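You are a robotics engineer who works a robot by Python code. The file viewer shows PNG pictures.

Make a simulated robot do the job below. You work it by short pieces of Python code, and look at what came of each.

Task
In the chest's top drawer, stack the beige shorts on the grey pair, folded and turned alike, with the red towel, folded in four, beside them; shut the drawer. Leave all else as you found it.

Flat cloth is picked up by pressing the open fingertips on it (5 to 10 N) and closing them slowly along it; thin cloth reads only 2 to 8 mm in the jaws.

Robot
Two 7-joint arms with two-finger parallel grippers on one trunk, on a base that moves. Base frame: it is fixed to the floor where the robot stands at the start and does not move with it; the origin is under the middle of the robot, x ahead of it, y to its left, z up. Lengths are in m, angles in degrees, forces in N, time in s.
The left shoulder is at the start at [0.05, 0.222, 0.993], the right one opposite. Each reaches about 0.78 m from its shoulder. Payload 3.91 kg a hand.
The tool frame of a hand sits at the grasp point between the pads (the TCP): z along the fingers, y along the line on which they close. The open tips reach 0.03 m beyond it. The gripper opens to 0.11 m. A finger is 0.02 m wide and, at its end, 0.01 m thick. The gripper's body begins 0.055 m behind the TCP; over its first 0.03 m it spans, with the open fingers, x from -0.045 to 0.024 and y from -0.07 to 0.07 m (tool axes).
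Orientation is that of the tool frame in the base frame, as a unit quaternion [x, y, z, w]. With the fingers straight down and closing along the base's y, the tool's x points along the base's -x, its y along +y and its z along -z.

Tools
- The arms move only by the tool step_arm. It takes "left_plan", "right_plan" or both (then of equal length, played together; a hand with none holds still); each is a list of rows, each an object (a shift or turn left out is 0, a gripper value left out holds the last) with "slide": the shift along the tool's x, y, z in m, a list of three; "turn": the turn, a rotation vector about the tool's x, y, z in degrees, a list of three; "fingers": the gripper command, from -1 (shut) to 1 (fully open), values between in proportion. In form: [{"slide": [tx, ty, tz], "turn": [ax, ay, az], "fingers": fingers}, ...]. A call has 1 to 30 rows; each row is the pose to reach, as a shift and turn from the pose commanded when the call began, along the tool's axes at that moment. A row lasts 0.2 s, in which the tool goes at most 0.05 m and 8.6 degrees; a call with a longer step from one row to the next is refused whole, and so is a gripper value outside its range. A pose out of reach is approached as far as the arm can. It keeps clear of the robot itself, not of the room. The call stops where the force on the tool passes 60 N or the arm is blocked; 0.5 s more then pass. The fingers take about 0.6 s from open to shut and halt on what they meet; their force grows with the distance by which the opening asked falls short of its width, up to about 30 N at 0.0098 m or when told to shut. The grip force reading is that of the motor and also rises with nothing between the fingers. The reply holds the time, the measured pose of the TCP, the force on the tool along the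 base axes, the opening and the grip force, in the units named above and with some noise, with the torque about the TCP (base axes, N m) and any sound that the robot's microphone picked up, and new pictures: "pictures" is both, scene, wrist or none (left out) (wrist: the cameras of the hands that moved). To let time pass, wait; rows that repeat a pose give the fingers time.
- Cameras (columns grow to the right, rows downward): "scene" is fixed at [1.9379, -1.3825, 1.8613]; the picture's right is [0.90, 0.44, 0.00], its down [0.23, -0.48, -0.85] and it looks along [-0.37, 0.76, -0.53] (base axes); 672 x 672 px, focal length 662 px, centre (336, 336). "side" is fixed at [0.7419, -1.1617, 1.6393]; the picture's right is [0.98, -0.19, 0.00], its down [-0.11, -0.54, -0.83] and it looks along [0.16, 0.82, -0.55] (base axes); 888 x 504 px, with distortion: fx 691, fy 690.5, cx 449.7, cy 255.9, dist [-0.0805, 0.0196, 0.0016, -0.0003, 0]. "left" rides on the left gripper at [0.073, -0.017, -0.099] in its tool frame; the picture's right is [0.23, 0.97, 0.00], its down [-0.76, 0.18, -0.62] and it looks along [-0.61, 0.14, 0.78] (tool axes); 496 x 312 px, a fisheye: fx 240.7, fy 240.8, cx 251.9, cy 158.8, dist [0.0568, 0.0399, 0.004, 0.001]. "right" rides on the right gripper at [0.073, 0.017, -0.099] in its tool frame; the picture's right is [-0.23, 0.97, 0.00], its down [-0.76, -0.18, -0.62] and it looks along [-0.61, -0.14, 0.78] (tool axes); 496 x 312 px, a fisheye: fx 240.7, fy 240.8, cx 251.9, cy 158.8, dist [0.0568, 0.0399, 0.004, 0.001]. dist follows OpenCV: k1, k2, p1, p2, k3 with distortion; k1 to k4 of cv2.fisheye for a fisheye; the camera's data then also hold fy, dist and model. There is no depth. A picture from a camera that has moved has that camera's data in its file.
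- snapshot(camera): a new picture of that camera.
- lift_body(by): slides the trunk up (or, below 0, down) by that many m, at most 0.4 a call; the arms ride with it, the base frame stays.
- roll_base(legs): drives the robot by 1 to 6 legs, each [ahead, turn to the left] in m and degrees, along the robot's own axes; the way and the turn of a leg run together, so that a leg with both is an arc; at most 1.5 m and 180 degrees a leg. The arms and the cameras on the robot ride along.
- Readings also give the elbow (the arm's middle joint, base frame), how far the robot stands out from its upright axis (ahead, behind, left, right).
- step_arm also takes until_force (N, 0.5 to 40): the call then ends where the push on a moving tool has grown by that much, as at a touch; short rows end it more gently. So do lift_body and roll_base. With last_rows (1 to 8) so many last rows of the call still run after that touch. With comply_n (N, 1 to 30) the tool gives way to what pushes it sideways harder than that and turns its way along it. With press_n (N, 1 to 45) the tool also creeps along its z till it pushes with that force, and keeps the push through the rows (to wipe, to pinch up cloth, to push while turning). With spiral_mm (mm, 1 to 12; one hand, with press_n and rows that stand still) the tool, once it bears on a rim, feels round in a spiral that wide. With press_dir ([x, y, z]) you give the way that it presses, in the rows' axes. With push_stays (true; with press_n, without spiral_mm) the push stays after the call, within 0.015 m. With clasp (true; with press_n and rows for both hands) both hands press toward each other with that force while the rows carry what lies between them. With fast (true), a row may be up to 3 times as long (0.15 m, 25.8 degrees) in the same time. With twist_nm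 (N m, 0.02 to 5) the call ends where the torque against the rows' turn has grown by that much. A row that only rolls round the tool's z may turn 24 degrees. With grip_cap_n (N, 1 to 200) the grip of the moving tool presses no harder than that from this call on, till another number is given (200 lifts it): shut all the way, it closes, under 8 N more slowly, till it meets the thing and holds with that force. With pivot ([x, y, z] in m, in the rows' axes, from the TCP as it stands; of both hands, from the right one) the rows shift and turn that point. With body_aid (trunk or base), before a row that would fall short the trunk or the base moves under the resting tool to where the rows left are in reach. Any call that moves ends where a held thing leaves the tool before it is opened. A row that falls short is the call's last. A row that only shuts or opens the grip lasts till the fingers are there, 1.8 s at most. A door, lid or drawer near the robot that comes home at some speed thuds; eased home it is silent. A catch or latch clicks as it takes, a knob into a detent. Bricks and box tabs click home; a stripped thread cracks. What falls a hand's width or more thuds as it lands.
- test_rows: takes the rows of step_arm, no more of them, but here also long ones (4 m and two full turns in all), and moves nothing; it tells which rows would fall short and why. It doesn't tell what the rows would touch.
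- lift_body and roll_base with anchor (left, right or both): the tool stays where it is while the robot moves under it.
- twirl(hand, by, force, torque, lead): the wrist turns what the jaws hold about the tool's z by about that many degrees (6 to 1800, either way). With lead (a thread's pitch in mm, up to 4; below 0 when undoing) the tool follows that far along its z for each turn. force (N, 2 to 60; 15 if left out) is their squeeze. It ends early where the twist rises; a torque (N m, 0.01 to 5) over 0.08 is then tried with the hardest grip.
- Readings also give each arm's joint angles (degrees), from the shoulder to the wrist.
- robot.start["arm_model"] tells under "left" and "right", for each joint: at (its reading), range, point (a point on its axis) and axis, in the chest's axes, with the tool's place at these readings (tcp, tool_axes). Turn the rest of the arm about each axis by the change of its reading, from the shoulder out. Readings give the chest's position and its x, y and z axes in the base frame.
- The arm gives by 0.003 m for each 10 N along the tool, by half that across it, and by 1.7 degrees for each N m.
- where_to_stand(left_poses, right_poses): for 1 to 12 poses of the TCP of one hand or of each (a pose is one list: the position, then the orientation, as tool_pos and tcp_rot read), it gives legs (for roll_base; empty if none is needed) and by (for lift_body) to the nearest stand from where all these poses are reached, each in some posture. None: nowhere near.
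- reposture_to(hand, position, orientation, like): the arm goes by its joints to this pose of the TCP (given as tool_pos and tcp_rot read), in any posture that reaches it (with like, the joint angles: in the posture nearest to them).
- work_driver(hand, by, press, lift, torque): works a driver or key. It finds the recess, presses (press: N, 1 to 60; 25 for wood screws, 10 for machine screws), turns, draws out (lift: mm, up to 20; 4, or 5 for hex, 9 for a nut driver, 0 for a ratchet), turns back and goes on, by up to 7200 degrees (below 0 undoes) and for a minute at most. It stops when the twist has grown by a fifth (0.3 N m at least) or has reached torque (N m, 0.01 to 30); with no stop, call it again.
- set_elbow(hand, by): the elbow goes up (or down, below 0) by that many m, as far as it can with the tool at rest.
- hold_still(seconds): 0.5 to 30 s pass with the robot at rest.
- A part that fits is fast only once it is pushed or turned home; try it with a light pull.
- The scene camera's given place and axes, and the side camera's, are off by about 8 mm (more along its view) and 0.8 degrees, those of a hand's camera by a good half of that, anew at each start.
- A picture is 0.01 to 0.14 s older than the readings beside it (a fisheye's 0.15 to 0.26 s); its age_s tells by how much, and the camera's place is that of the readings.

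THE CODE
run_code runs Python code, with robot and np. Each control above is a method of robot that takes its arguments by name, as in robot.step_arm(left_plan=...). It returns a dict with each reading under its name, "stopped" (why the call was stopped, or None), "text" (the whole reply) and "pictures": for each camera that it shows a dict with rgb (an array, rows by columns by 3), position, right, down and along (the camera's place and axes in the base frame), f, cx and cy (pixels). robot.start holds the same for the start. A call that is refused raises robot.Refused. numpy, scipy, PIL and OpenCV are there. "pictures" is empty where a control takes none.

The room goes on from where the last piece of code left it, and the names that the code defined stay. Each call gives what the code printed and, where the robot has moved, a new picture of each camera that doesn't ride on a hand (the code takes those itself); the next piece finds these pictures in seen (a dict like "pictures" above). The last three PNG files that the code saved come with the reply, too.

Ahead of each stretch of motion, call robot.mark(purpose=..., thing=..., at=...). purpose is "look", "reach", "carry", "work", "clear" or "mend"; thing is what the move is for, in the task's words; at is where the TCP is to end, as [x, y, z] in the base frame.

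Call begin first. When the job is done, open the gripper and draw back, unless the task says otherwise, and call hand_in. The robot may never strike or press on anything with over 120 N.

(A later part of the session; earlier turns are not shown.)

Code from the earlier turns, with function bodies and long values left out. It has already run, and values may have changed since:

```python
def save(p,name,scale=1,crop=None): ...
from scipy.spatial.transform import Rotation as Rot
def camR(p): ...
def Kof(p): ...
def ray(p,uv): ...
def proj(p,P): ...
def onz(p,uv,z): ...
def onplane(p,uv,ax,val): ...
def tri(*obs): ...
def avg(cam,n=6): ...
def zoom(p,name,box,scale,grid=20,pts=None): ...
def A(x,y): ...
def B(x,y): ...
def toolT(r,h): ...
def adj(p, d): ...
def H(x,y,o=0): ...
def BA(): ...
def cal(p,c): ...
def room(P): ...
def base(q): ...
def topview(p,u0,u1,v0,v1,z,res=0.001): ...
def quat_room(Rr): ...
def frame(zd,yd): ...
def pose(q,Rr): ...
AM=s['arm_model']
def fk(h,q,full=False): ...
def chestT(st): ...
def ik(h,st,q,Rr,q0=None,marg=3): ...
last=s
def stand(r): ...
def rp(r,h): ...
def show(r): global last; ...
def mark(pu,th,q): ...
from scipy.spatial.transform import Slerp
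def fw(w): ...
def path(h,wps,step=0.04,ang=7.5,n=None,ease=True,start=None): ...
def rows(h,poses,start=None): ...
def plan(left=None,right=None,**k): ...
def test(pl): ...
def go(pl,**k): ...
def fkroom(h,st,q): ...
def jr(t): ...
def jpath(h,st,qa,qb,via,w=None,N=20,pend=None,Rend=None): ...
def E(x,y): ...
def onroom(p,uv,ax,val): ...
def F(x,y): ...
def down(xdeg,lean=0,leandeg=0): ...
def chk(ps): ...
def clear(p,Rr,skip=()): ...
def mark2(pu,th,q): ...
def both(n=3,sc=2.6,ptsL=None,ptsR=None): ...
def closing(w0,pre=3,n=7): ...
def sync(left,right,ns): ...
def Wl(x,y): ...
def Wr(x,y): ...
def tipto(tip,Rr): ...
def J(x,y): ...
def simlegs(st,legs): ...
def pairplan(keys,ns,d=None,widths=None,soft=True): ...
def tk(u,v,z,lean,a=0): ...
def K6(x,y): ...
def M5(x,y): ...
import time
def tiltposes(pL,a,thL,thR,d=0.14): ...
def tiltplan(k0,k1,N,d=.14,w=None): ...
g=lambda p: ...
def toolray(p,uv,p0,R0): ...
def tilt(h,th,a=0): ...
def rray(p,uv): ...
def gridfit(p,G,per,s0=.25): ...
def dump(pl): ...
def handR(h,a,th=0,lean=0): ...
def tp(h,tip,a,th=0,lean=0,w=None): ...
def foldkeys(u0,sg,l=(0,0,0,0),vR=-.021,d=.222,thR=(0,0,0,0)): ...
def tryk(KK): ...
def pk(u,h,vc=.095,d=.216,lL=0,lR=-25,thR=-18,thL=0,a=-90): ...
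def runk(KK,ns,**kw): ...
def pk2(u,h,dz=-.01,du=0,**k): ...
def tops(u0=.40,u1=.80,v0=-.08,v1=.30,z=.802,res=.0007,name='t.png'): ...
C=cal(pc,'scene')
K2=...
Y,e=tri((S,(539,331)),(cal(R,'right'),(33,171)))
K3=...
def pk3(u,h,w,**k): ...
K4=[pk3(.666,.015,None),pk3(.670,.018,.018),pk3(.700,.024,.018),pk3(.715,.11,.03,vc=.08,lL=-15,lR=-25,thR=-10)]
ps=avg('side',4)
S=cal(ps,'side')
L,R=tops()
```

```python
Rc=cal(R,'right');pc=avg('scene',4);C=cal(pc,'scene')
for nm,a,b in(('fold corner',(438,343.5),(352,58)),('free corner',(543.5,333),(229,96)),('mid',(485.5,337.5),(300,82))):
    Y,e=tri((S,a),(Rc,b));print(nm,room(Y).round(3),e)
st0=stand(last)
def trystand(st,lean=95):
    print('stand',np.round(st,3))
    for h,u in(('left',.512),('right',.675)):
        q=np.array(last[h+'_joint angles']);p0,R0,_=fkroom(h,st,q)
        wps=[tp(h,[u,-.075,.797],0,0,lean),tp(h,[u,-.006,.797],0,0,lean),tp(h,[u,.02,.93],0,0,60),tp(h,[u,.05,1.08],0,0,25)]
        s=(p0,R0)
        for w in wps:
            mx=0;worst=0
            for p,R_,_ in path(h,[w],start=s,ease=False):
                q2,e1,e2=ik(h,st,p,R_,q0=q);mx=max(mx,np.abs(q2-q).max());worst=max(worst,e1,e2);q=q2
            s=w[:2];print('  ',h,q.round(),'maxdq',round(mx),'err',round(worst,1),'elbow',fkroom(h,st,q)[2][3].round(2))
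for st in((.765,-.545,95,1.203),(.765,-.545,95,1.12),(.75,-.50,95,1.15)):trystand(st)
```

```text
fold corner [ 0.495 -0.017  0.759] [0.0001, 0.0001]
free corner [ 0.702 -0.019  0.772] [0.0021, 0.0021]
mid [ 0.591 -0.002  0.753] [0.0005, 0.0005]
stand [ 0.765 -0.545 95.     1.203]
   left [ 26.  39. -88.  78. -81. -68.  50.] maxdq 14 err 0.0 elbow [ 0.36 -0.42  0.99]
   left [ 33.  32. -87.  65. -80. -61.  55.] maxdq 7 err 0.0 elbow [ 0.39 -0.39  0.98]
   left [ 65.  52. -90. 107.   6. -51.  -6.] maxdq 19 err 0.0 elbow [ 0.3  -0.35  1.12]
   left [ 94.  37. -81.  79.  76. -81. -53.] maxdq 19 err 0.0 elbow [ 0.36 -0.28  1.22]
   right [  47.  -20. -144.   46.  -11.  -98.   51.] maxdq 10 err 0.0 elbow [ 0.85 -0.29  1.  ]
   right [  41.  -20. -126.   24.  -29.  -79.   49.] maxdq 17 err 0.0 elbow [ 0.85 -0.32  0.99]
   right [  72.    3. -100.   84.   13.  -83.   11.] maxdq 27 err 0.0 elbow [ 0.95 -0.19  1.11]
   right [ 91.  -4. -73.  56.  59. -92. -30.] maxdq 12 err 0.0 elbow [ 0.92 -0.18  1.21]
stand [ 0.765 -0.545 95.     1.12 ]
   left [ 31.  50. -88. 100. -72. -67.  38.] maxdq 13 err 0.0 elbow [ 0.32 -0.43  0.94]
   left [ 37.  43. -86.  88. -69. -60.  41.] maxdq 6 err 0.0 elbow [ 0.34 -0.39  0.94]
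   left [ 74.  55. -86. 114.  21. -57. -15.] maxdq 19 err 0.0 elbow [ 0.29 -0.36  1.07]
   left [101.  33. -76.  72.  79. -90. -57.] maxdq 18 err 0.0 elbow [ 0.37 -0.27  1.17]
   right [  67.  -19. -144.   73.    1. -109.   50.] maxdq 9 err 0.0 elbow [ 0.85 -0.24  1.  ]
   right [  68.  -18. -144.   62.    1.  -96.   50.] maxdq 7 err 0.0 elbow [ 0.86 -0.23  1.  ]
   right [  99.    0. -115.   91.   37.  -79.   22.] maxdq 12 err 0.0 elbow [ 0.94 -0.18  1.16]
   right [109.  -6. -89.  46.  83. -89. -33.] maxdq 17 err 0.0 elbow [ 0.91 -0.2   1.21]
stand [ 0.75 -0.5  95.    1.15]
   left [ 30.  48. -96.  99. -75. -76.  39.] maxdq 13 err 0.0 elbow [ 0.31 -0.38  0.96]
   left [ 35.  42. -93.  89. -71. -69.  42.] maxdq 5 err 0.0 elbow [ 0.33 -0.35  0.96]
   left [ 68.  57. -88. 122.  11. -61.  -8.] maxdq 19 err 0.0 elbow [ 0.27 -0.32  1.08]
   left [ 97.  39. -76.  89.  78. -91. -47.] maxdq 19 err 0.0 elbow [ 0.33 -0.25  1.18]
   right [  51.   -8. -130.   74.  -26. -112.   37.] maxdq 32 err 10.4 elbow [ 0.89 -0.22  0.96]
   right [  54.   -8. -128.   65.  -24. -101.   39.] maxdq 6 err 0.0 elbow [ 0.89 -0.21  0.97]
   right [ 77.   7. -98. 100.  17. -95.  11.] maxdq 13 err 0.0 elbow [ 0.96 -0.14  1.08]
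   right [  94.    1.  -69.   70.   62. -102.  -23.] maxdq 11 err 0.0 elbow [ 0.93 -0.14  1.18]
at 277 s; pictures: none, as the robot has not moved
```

```python
def margins(h,q):
    rg=np.array(AM[h]['range']);return float(np.min(np.minimum(q-rg[:,0],rg[:,1]-q)))
def trystand(st,lean=95,verbose=False):
    out=[]
    for h,u in(('left',.515),('right',.675)):
        q=np.array(last[h+'_joint angles']);p0,R0,_=fkroom(h,st,q)
        wps=[tp(h,[u,-.06,.797],0,0,lean),tp(h,[u,0,.797],0,0,lean),tp(h,[u,.0,.93],0,0,65),tp(h,[u+.03,.0,1.08],0,0,35)]
        s=(p0,R0);mx=0;worst=0;mg=99;qs=[]
        for w in wps:
            for p,R_,_ in path(h,[w],start=s,ease=False,step=.045,ang=8.3):
                q2,e1,e2=ik(h,st,p,R_,q0=q);mx=max(mx,np.abs(q2-q).max());worst=max(worst,e1,e2);q=q2;mg=min(mg,margins(h,q))
            s=w[:2];qs.append(q.round().astype(int).tolist())
        out.append((h,round(mx),round(worst,1),round(mg),qs[0],qs[1],qs[3]))
    print(np.round(st,3));[print('    ',o) for o in out]
for legs in([[-.28,10]],[[-.29,20]],[[-.32,25]],[[-.16,-25],[-.16,35]]):
    u,v,hd=simlegs(st0,legs)[-1]
    for z in(1.203,1.11):print(legs,end=' ');trystand((u,v,hd,z))
```

```text
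[[-0.28, 10]] [  0.79   -0.549 105.      1.203]
     ('left', 32, np.float64(0.0), 25, [23, 28, -69, 67, -101, -48, 57], [31, 19, -71, 51, -103, -46, 65], [90, 32, -79, 92, 65, -76, -44])
     ('right', 28, np.float64(0.0), 3, [50, -16, -144, 46, -3, -100, 53], [48, -17, -144, 30, -3, -87, 54], [103, 19, -96, 93, 68, -87, 0])
[[-0.28, 10]] [  0.79   -0.549 105.      1.11 ]
     ('left', 30, np.float64(0.0), 25, [22, 38, -64, 92, -83, -42, 36], [30, 31, -64, 79, -84, -38, 40], [97, 28, -71, 85, 71, -86, -50])
     ('right', 14, np.float64(0.0), 3, [71, -14, -144, 76, 9, -112, 53], [72, -12, -144, 67, 8, -101, 52], [115, 17, -94, 87, 78, -91, -7])
[[-0.29, 20]] [  0.816  -0.553 115.      1.203]
     ('left', 28, np.float64(0.0), 17, [12, 0, -16, 54, -18, 31, -70], [28, -6, -13, 29, -17, 39, -75], [67, 5, -41, 78, 37, -93, -71])
     ('right', 24, np.float64(0.0), 3, [53, -12, -144, 49, 5, -105, 56], [52, -11, -144, 38, 4, -93, 55], [107, 27, -100, 98, 69, -89, 6])
[[-0.29, 20]] [  0.816  -0.553 115.      1.11 ]
     ('left', 89, np.float64(1.9), 3, [7, 5, -19, 82, -32, 11, -51], [17, -1, -17, 66, -32, 15, -54], [79, 0, -34, 71, -143, 101, 106])
     ('right', 13, np.float64(8.7), 3, [74, -9, -144, 78, 17, -112, 57], [74, -6, -144, 70, 13, -106, 55], [117, 26, -98, 92, 79, -93, -2])
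[[-0.32, 25]] [  0.837  -0.577 120.      1.203]
     ('left', 24, np.float64(14.5), 10, [26, 0, -33, 35, 2, 37, -78], [40, -9, -31, 12, 1, 40, -77], [75, -1, -46, 60, 42, -83, -76])
     ('right', 27, np.float64(0.0), 3, [53, -10, -144, 45, 9, -102, 56], [52, -10, -144, 31, 7, -89, 55], [109, 30, -104, 95, 71, -86, 5])
[[-0.32, 25]] [  0.837  -0.577 120.      1.11 ]
     ('left', 97, np.float64(0.0), 3, [18, 6, -29, 69, -10, 13, -66], [30, -2, -28, 49, -10, 19, -68], [82, -13, -22, 51, -155, 95, 93])
     ('right', 14, np.float64(2.7), 3, [74, -6, -144, 75, 18, -112, 57], [74, -3, -144, 67, 15, -103, 55], [119, 28, -102, 89, 80, -92, -3])
[[-0.16, -25], [-0.16, 35]] [  0.714  -0.589 105.      1.203]
     ('left', 28, np.float64(0.0), 24, [30, 16, -78, 58, -91, -52, 51], [37, 4, -81, 35, -95, -50, 64], [87, 15, -74, 78, 58, -80, -44])
     ('right', 22, np.float64(0.0), 3, [56, -4, -144, 59, -7, -101, 58], [56, -4, -144, 46, -6, -89, 59], [113, 30, -109, 97, 73, -75, -5])
[[-0.16, -25], [-0.16, 35]] [  0.714  -0.589 105.      1.11 ]
     ('left', 26, np.float64(0.0), 24, [31, 26, -73, 84, -75, -48, 28], [38, 18, -73, 69, -76, -43, 35], [94, 11, -66, 71, 62, -89, -50])
     ('right', 14, np.float64(0.0), 3, [74, 0, -144, 85, 0, -111, 56], [75, 1, -144, 75, 0, -100, 56], [121, 29, -105, 90, 83, -82, -14])
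at 277 s; pictures: none, as the robot has not moved
```

```python
mark('reach','red towel',[.675,-.10,.80])
r=robot.roll_base(legs=[[-.275,0]]);show(r)
if not r['stopped']:
    r=robot.lift_body(by=-.095);show(r)
LP=tp('left',[.517,-.055,.80],0,0,92,.10);RP=tp('right',[.673,-.055,.80],0,0,92,.10)
pl=plan(left=[LP],right=[RP]);D=dump(pl);t=test(pl)
print([round(float(np.linalg.norm(a[0]-a[1][:,2]*.1-b[0]+b[1][:,2]*.1)),3) for a,b in zip(D['left'],D['right'])])
```

```text
t 279.3 stopped None stand (np.float64(0.7604), np.float64(-0.5503), np.float64(94.77), 1.2044)
left [ 0.7461 -0.0823  0.9392] z [-0.26  0.   -0.96] y [ 0.96  0.   -0.26] F [ 2.7  0.1 -0.1] w 0.0298 g 0.1 q [  90.   -4. -107.   66.   90.  -88. -114.]
right [ 0.7561 -0.2956  0.9344] z [-0.42 -0.17 -0.89] y [-0.9  -0.    0.43] F [-0.9 -0.1  3.7] w 0.0298 g 0.0 q [  99.   29. -123.  131.   80.  -36.  103.]
['stops so far: 1']
t 281.1 stopped None stand (np.float64(0.7649), np.float64(-0.5531), np.float64(94.87), 1.1089)
left [ 0.746  -0.0825  0.8452] z [-0.26 -0.   -0.96] y [ 0.96  0.   -0.26] F [ 0.5 -0.7 -0.8] w 0.0298 g 0.0 q [  90.   -4. -107.   66.   90.  -89. -115.]
right [ 0.7563 -0.296   0.8401] z [-0.42 -0.17 -0.89] y [-0.9  -0.    0.43] F [-0.3 -1.1  2.2] w 0.0298 g 0.1 q [ 100.   29. -123.  131.   81.  -36.  103.]
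['stops so far: 1']
left steps (np.float64(0.013), np.float64(7.5)) clear (0.045, 'front')
right steps (np.float64(0.013), np.float64(8.1)) clear (0.054, 'table')
21 rows: every row is in reach
[0.191, 0.184, 0.177, 0.17, 0.163, 0.156, 0.15, 0.144, 0.139, 0.135, 0.131, 0.13, 0.129, 0.13, 0.131, 0.134, 0.138, 0.142, 0.146, 0.151, 0.156]
at 281 s; pictures: scene, side
```

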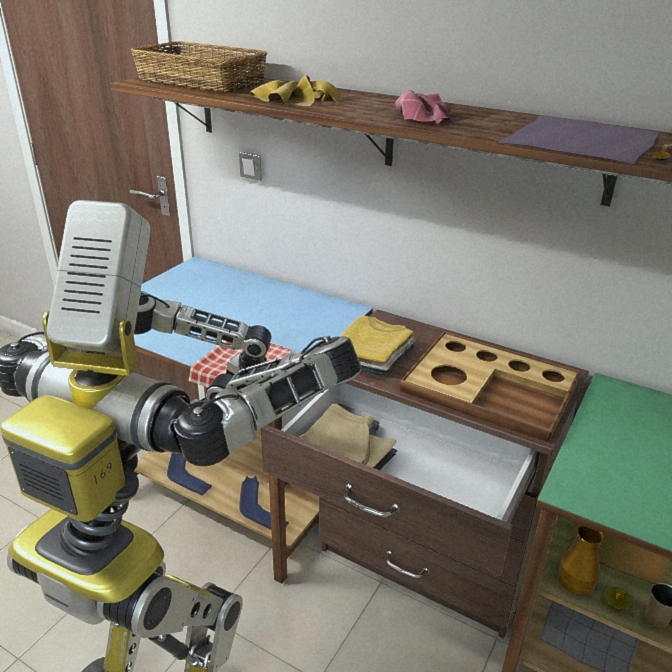

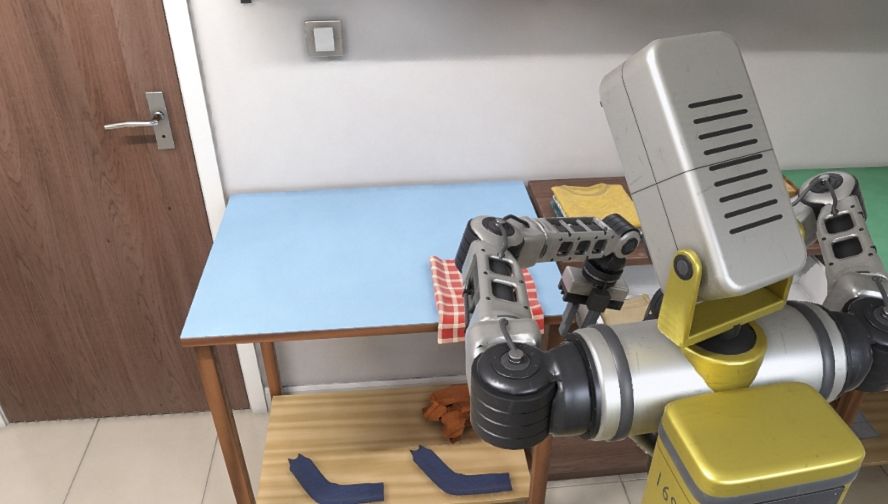

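```python
pL,RL=rp(last,'left');pR,RR=rp(last,'right')
mid=lambda A,B,x:Slerp([0,1],Rot.from_matrix([A,B]))(x).as_matrix()
pl=sync([([.585,-.095,.825],mid(RL,LP[1],.5),.06),(LP[0],LP[1],.10)],[([.725,-.225,.825],mid(RR,RP[1],.5),.06),(RP[0],RP[1],.10)],[10,10]);D=dump(pl)
print([round(float(np.linalg.norm(a[0]-a[1][:,2]*.1-b[0]+b[1][:,2]*.1)),3) for a,b in zip(D['left'],D['right'])])
t=robot.test_rows(**pl);print(t['text'])
if 'every row' in t['text']:
    mark('reach','red towel',RP[0]);r=go(pl)
    print(room(np.array(last['right_elbow'])).round(3),room(np.array(last['left_elbow'])).round(3))
    L,R=both()
```

```text
left steps (np.float64(0.021), np.float64(6.5)) clear (0.054, 'front')
right steps (np.float64(0.019), np.float64(7.0)) clear (0.054, 'table')
[0.195, 0.193, 0.192, 0.191, 0.191, 0.192, 0.192, 0.192, 0.191, 0.19, 0.188, 0.186, 0.183, 0.18, 0.176, 0.173, 0.169, 0.164, 0.16, 0.156]
every row is in reach
t 286.0 stopped None stand (np.float64(0.7649), np.float64(-0.5531), np.float64(94.87), 1.1088)
left [ 0.5166 -0.0849  0.7981] z [0.   1.   0.03] y [-0.   -0.03  1.  ] F [ 0.8 -3.2 -0.7] w 0.0999 g 0.0 q [ 32.  50. -83. 102. -66. -62.  32.]
right [ 0.6728 -0.0847  0.7982] z [-0.    1.    0.03] y [-0.    0.03 -1.  ] F [-0.3  2.8  0.2] w 0.0999 g 0.1 q [  75.  -21. -147.   76.   11. -104.   54.]
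["left joints allow a turn about the tool's z of: [210.0, -150.0]", "right joints allow a turn about the tool's z of: [160.0, -220.0]", 'stops so far: 1']
[ 0.842 -0.231  1.022] [ 0.315 -0.424  0.934]
at 286 s; pictures: scene, side, a.png
```

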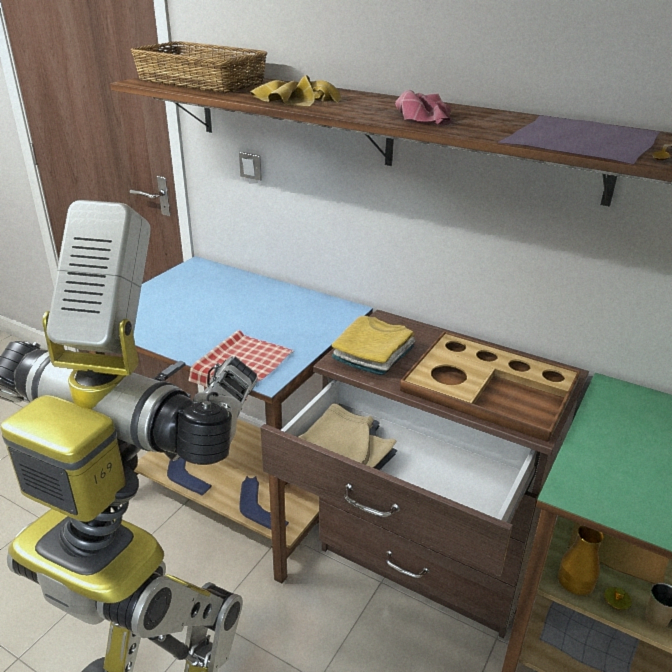

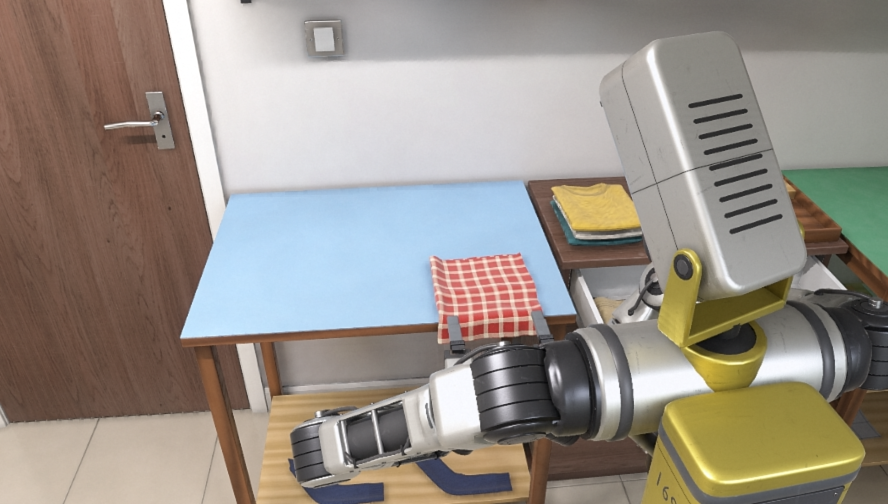

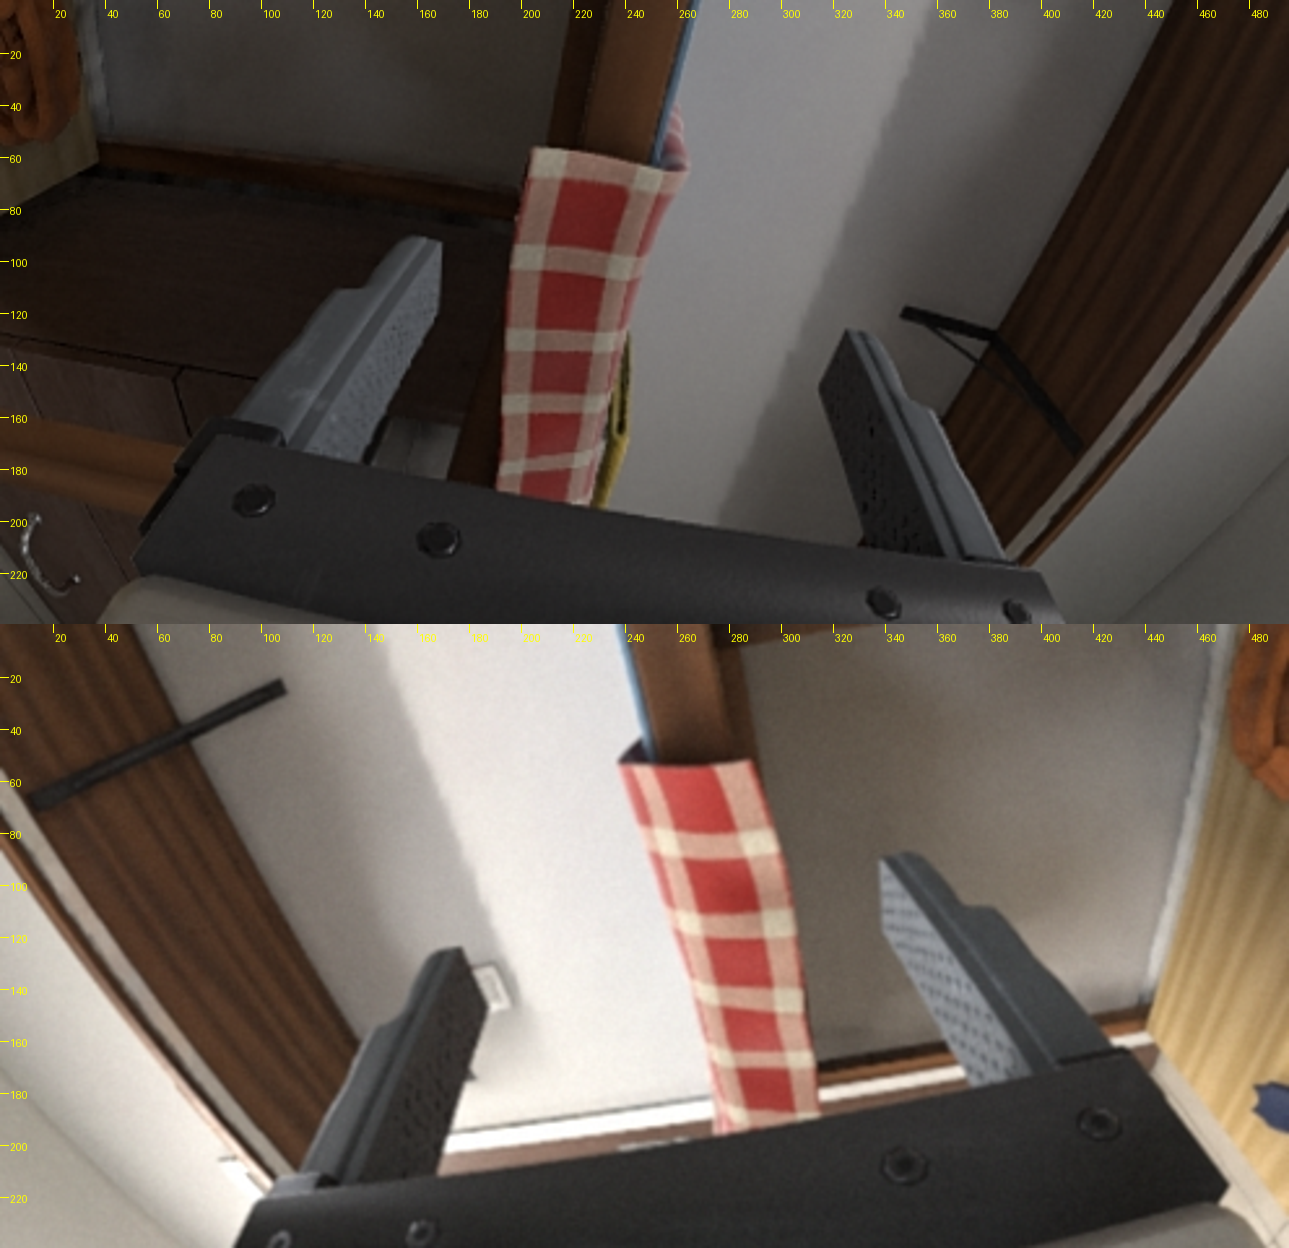

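```python
pr=avg('right',6);pl_=avg('left',6);Rc=cal(pr,'right');Lc=cal(pl_,'left')
for nm,o in(('fold corner',[(S,(438,343.5)),(Lc,(204.5,56.5))]),('free corner',[(S,(543.5,333)),(Rc,(288.5,52.5))]),
            ('fold x2',[(S,(440,325.5)),(Lc,(248,68))]),('L stripe1 low',[(S,(455,340)),(Lc,(201.5,98))]),('L stripe1 up',[(S,(455.5,324.5)),(Lc,(238,103))]),
            ('R stripe1 low',[(S,(530.5,332)),(Rc,(290,85))]),('R stripe1 up',[(S,(530,317.5)),(Rc,(255,83))]),('R stripe2 low',[(S,(515.5,334)),(Rc,(298,116))])):
    Y,e=tri(*o);print(nm,room(Y).round(3),e)
print('L edge',onroom(Lc,[(263,1),(252,58),(233,1),(222,55)],1,0).round(3).tolist())
print('R edge',onroom(Rc,[(240,1),(251,51),(272,1),(279,50)],1,0).round(3).tolist())
zoom(g(pl_),'l.png',(150,0,300,150),6,grid=10);zoom(g(pr),'r.png',(215,0,365,150),6,grid=10)
```

```text
fold corner [ 0.493 -0.021  0.763] [0.0015, 0.0015]
free corner [ 0.702 -0.024  0.773] [0.0013, 0.0013]
fold x2 [ 0.499 -0.007  0.796] [0.0009, 0.0009]
L stripe1 low [ 0.527 -0.016  0.765] [0.0012, 0.0012]
L stripe1 up [ 0.53  -0.006  0.795] [0.0004, 0.0004]
R stripe1 low [ 0.676 -0.021  0.775] [0.0007, 0.0007]
R stripe1 up [ 0.677 -0.006  0.801] [0.0003, 0.0003]
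R stripe2 low [ 0.648 -0.019  0.773] [0.0006, 0.0006]
L edge [[0.448, 0.0, 0.795], [0.491, 0.0, 0.798], [0.453, 0.0, 0.774], [0.494, 0.0, 0.774]]
R edge [[0.739, 0.0, 0.797], [0.701, 0.0, 0.798], [0.734, 0.0, 0.775], [0.697, 0.0, 0.778]]
at 286 s; pictures: l.png, r.png
```

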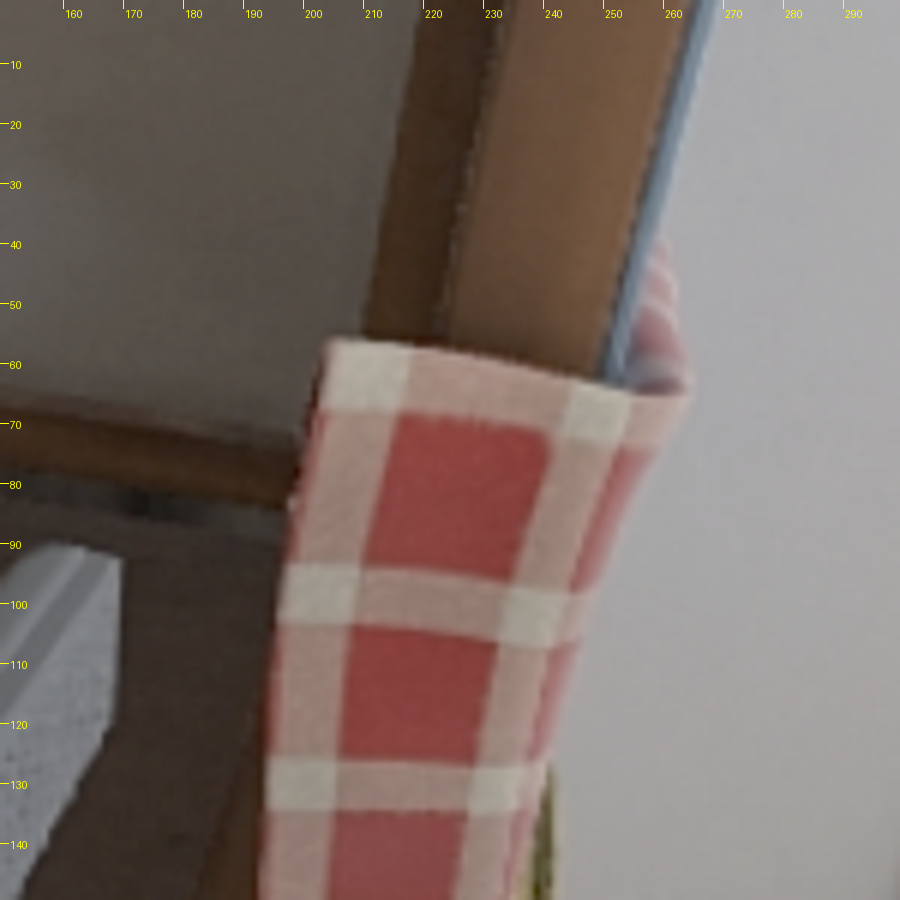

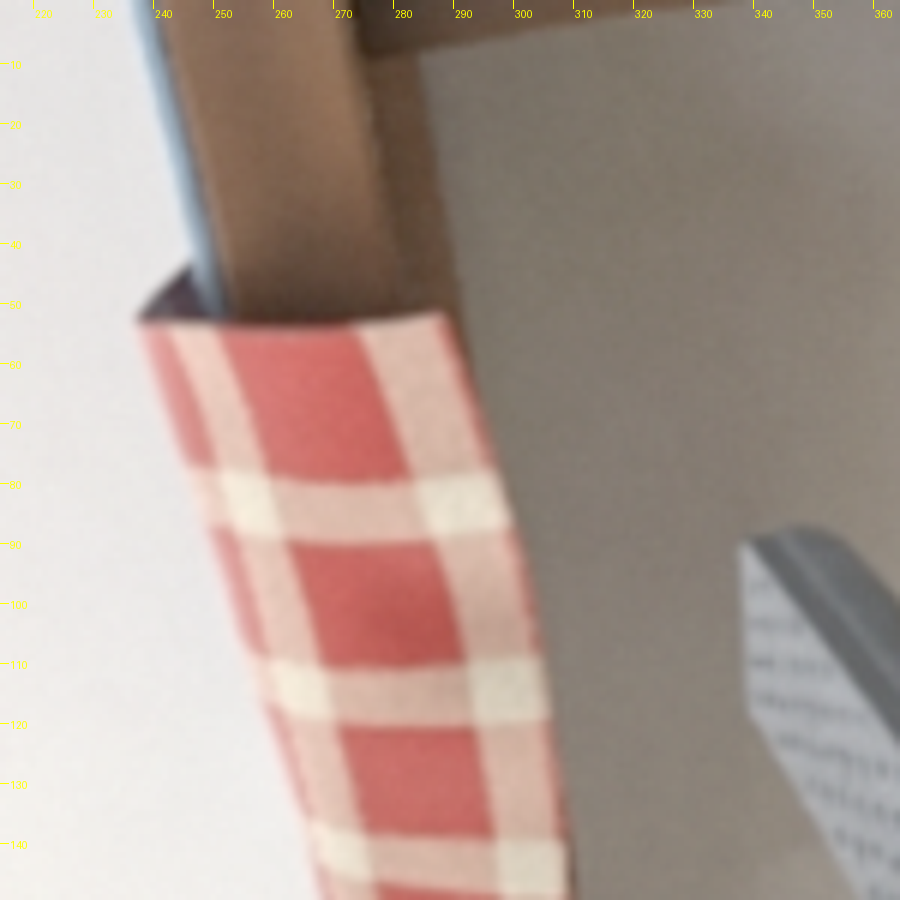

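```python
W=.072
Lf=[(-.035,.747),(.004,.747),(.003,.758),(-.009,.768),(-.018,.778),(-.023,.788),(-.025,.800),(-.007,.802)]
Rf=[(-.035,.757),(-.002,.758),(-.003,.770),(-.009,.778),(-.015,.788),(-.018,.796),(-.019,.801),(-.007,.802)]
KK=[(tp('left',[.519,a[0],a[1]+W/2],0,0,92,W),tp('right',[.673,b[0],b[1]+W/2],0,0,92,W)) for a,b in zip(Lf,Rf)]
mark('reach','red towel',KK[-1][1][0])
r=runk(KK,[3,3,2,1,1,1,1,3])
pr=avg('right',4);pl_=avg('left',4);Rc=cal(pr,'right');Lc=cal(pl_,'left');ps=avg('side',4);S=cal(ps,'side')
zoom(g(pl_),'l.png',(130,20,320,210),5,grid=10);zoom(g(pr),'r.png',(190,20,380,210),5,grid=10);zoom(ps,'s.png',(410,235,570,355),6)
```

```text
left steps (np.float64(0.017), np.float64(0.1)) clear (0.0, 'table')
right steps (np.float64(0.014), np.float64(0.0)) clear (0.001, 'table')
[0.155, 0.155, 0.154, 0.154, 0.154, 0.155, 0.155, 0.155, 0.154, 0.154, 0.154, 0.154, 0.154, 0.154, 0.154]
t 290.1 stopped None stand (np.float64(0.7649), np.float64(-0.5531), np.float64(94.87), 1.11)
left [ 0.5193 -0.0377  0.8363] z [-0.01  1.    0.04] y [-0.   -0.04  1.  ] F [-1.4 -1.8 -0.3] w 0.0718 g 0.0 q [ 38.  48. -80. 101. -57. -56.  27.]
right [ 0.6734 -0.0373  0.837 ] z [-0.    1.    0.03] y [-0.    0.03 -1.  ] F [-1.3  3.1  1.4] w 0.0718 g 0.1 q [  69.   -6. -124.   76.  -13.  -97.   34.]
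["left joints allow a turn about the tool's z of: [220.0, -310.0]", "right joints allow a turn about the tool's z of: [170.0, -220.0]", 'stops so far: 1']
at 290 s; pictures: scene, side, l.png, r.png, s.png
```

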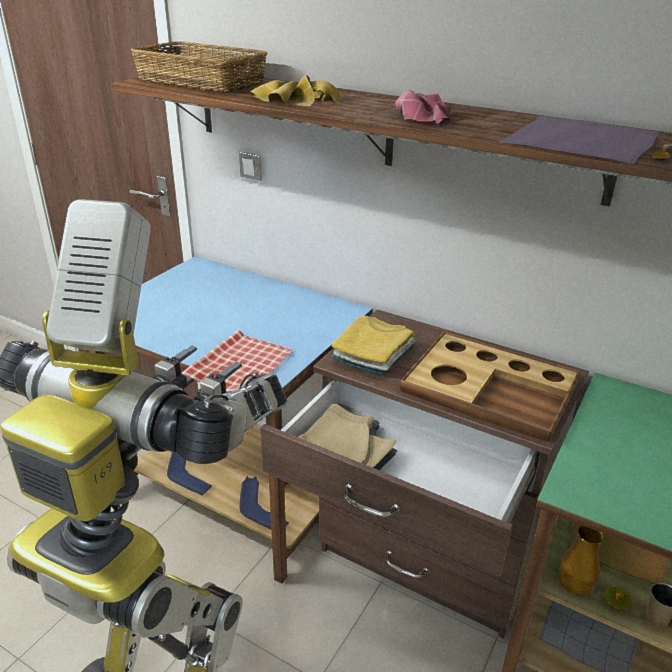

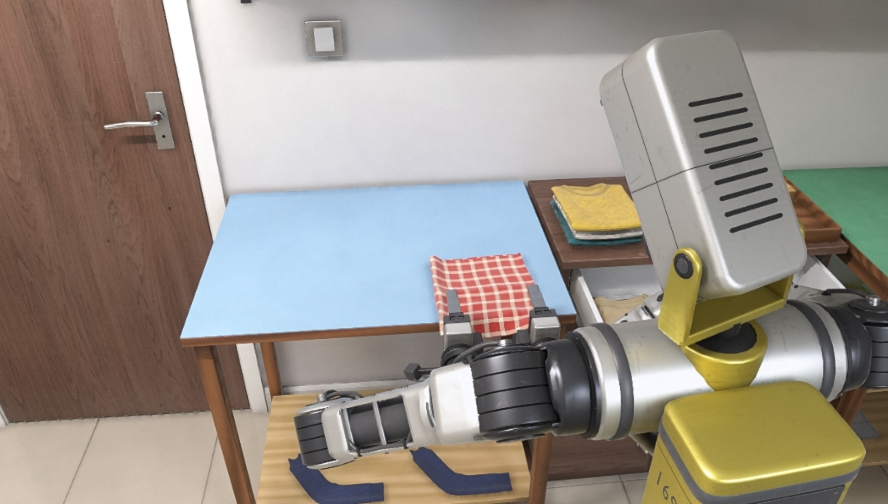

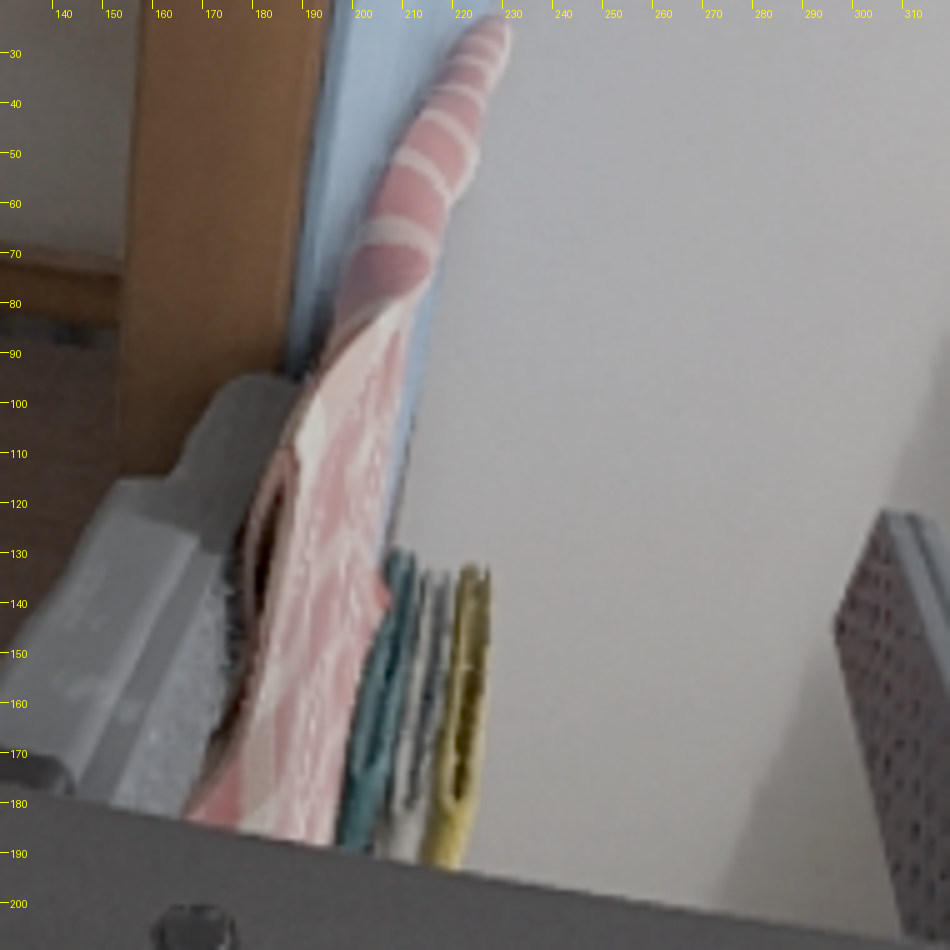

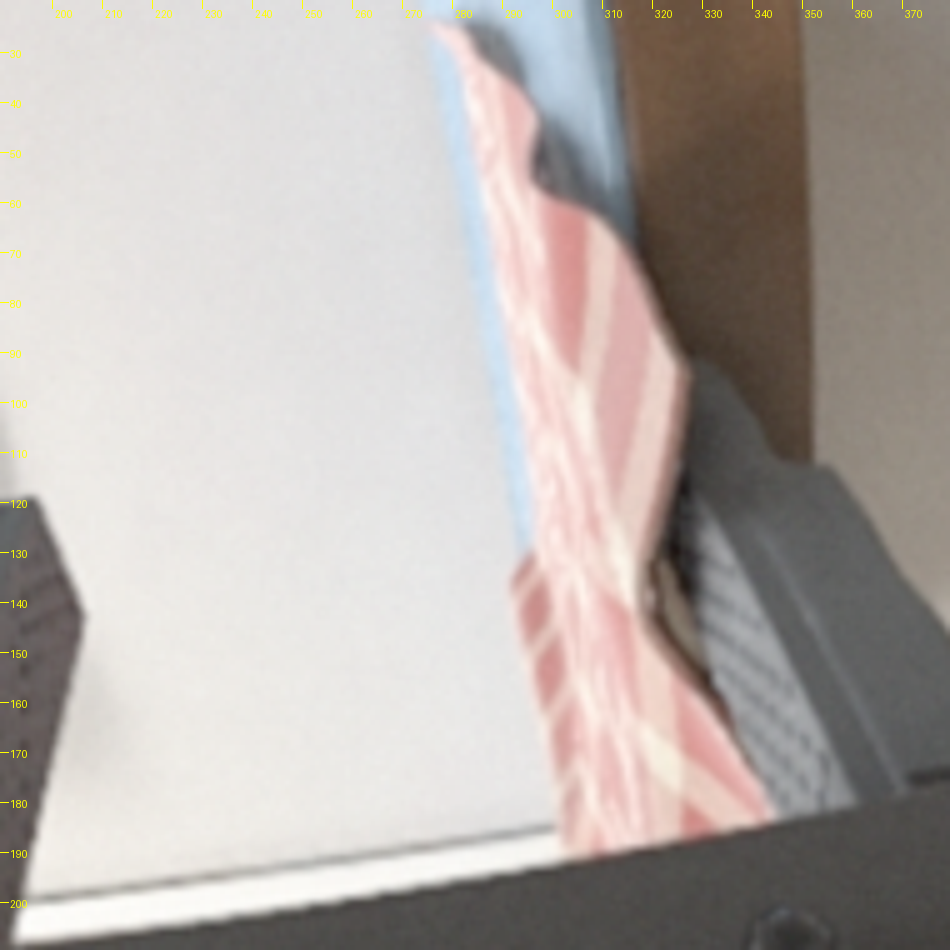

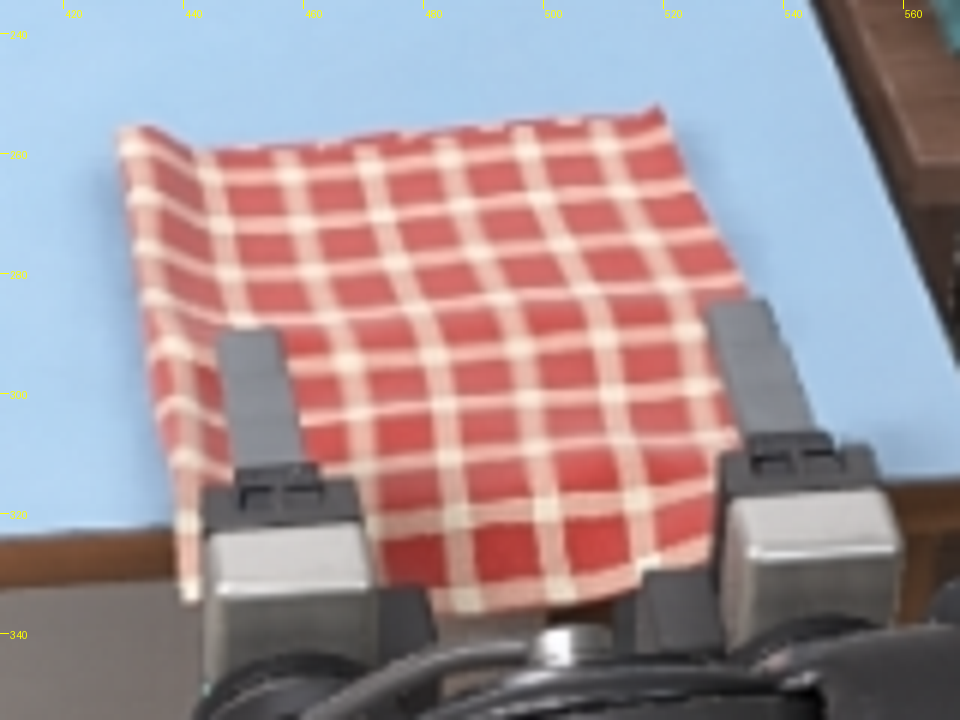

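```python
KK=[(tp('left',[.519,-.007,.803+w/2],0,0,92,w),tp('right',[.673,-.007,.803+w/2],0,0,92,w)) for w in(.056,.038,.020,.006,0,0,0)]
pl={'left_plan':rows('left',[k[0] for k in KK]),'right_plan':rows('right',[k[1] for k in KK])}
mark('reach','red towel',KK[-1][1][0])
r=go(pl)
pr=avg('right',4);pl_=avg('left',4)
zoom(g(pl_),'l.png',(170,20,340,210),4,grid=10);zoom(g(pr),'r.png',(170,20,340,210),4,grid=10)
# plan the lift
def hk(u,v,z,lean,d=.153,a=0,w=None):
    e=np.array([np.cos(np.radians(a)),np.sin(np.radians(a)),0]);c=np.array([u,v,z])
    return (tp('left',c-e*d/2,a,0,lean,w),tp('right',c+e*d/2,a,0,lean,w))
KL=[hk(.596,.005,.87,76),hk(.605,.015,.97,55),hk(.63,.01,1.075,32)]
pl=sync([k[0] for k in KL],[k[1] for k in KL],[4,5,5]);D=dump(pl);t=test(pl)
```

```text
t 291.8 stopped None stand (np.float64(0.7649), np.float64(-0.5531), np.float64(94.87), 1.1101)
left [ 0.5187 -0.0362  0.8021] z [0.   1.   0.03] y [ 0.01 -0.03  1.  ] F [-0.4 -2.   0.5] w 0.0027 g 29.4 q [ 36.  45. -80.  94. -63. -56.  32.]
right [ 0.6727 -0.0367  0.802 ] z [0.   1.   0.03] y [-0.    0.03 -1.  ] F [-2.3  2.7  0.1] w 0.0027 g 29.6 q [  63.   -7. -123.   68.  -18.  -94.   35.]
["left joints allow a turn about the tool's z of: [230.0, -150.0]", "right joints allow a turn about the tool's z of: [160.0, -220.0]", 'stops so far: 1']
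left steps (np.float64(0.024), np.float64(4.6)) clear (0.004, 'table')
right steps (np.float64(0.024), np.float64(4.6)) clear (0.005, 'table')
14 rows: every row is in reach
at 292 s; pictures: scene, side, l.png, r.png
```

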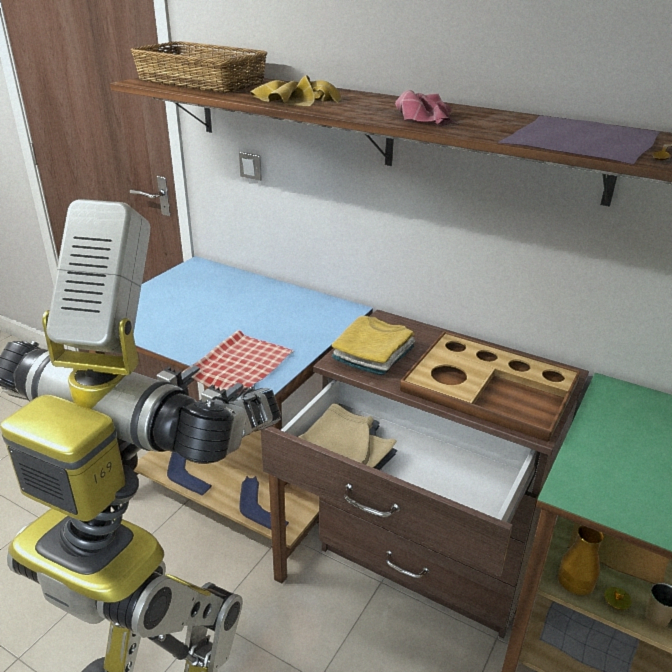

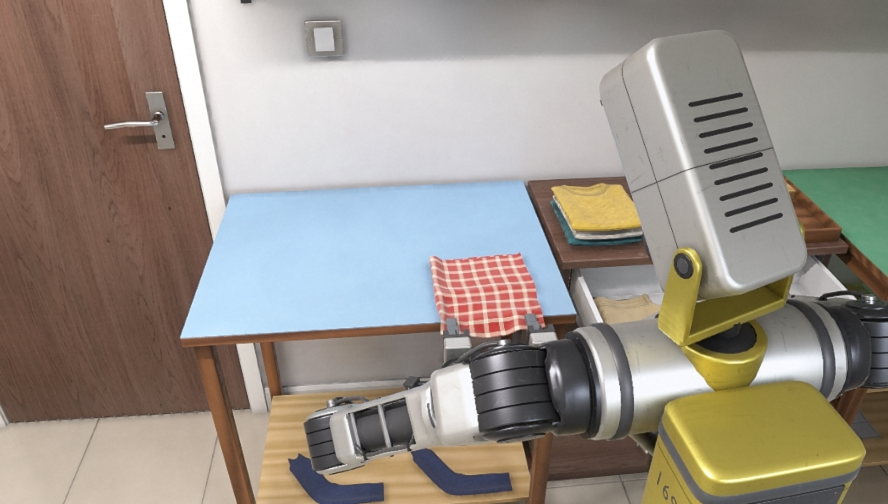

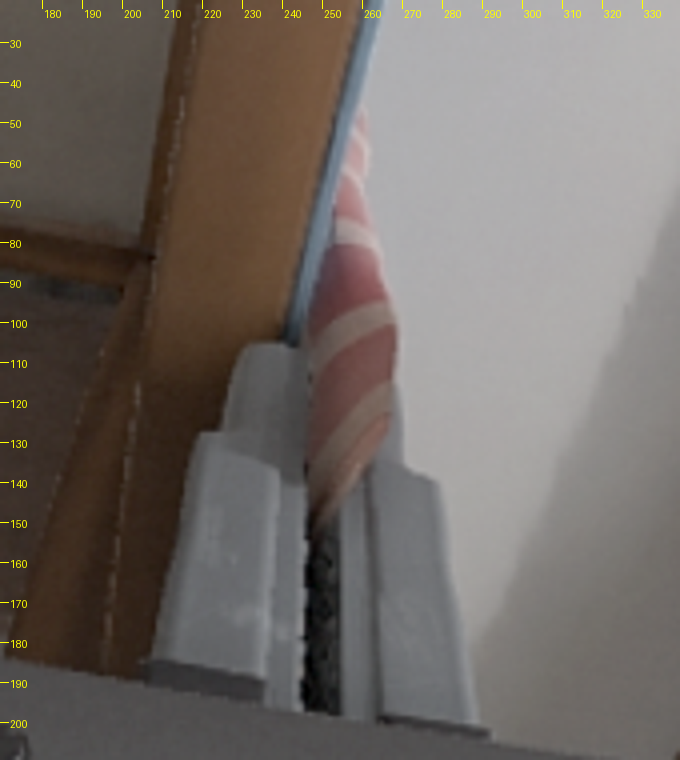

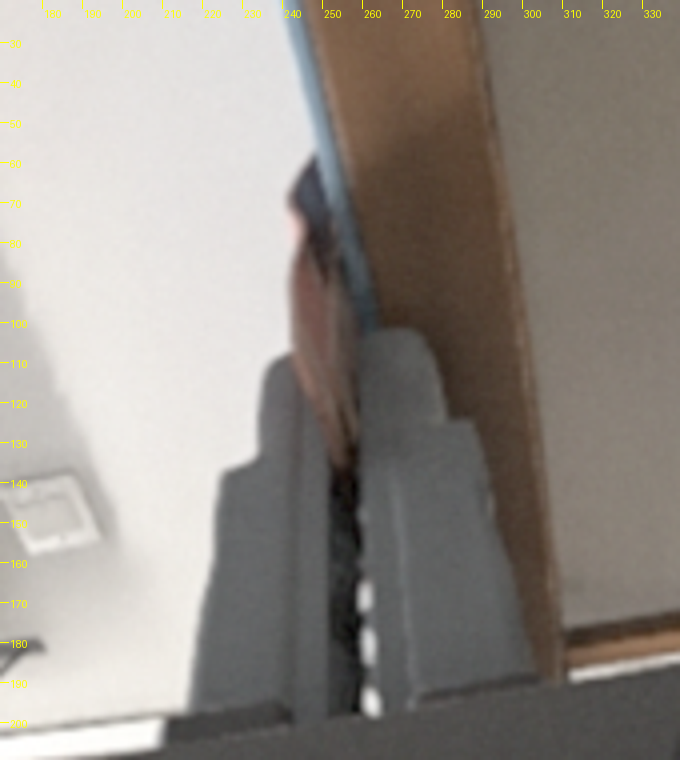

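```python
KL=[hk(.596,.008,.87,76),hk(.605,.025,.97,55),hk(.63,.03,1.065,32)]
mark('carry','red towel',KL[-1][1][0])
r=runk(KL,[4,5,5])
time.sleep(1.5)
ps=avg('side',4);pc=avg('scene',4);S=cal(ps,'side');C=cal(pc,'scene')
zoom(ps,'s.png',(420,150,600,320),5.5);zoom(pc,'c.png',(170,250,320,400),6)
L,R=both()
```

```text
left steps (np.float64(0.023), np.float64(4.6)) clear (0.004, 'table')
right steps (np.float64(0.023), np.float64(4.6)) clear (0.004, 'table')
[0.154, 0.154, 0.153, 0.153, 0.153, 0.153, 0.153, 0.153, 0.153, 0.153, 0.153, 0.153, 0.153, 0.153]
t 295.2 stopped None stand (np.float64(0.7649), np.float64(-0.5531), np.float64(94.87), 1.1114)
left [0.5528 0.0126 1.0908] z [ 0.    0.53 -0.85] y [0.   0.85 0.53] F [-1.  -1.5 -0.4] w 0.0025 g 29.9 q [ 95.  34. -70.  87.  69. -90. -46.]
right [0.7061 0.0131 1.091 ] z [ 0.    0.53 -0.85] y [-0.   -0.85 -0.53] F [-0.2  1.6 -0.7] w 0.0027 g 30.0 q [ 98.   5. -74.  71.  62. -97. -24.]
["left joints allow a turn about the tool's z of: [130.0, -240.0]", "right joints allow a turn about the tool's z of: [220.0, -150.0]", 'stops so far: 1']
at 297 s; pictures: scene, side, s.png, c.png, a.png
```

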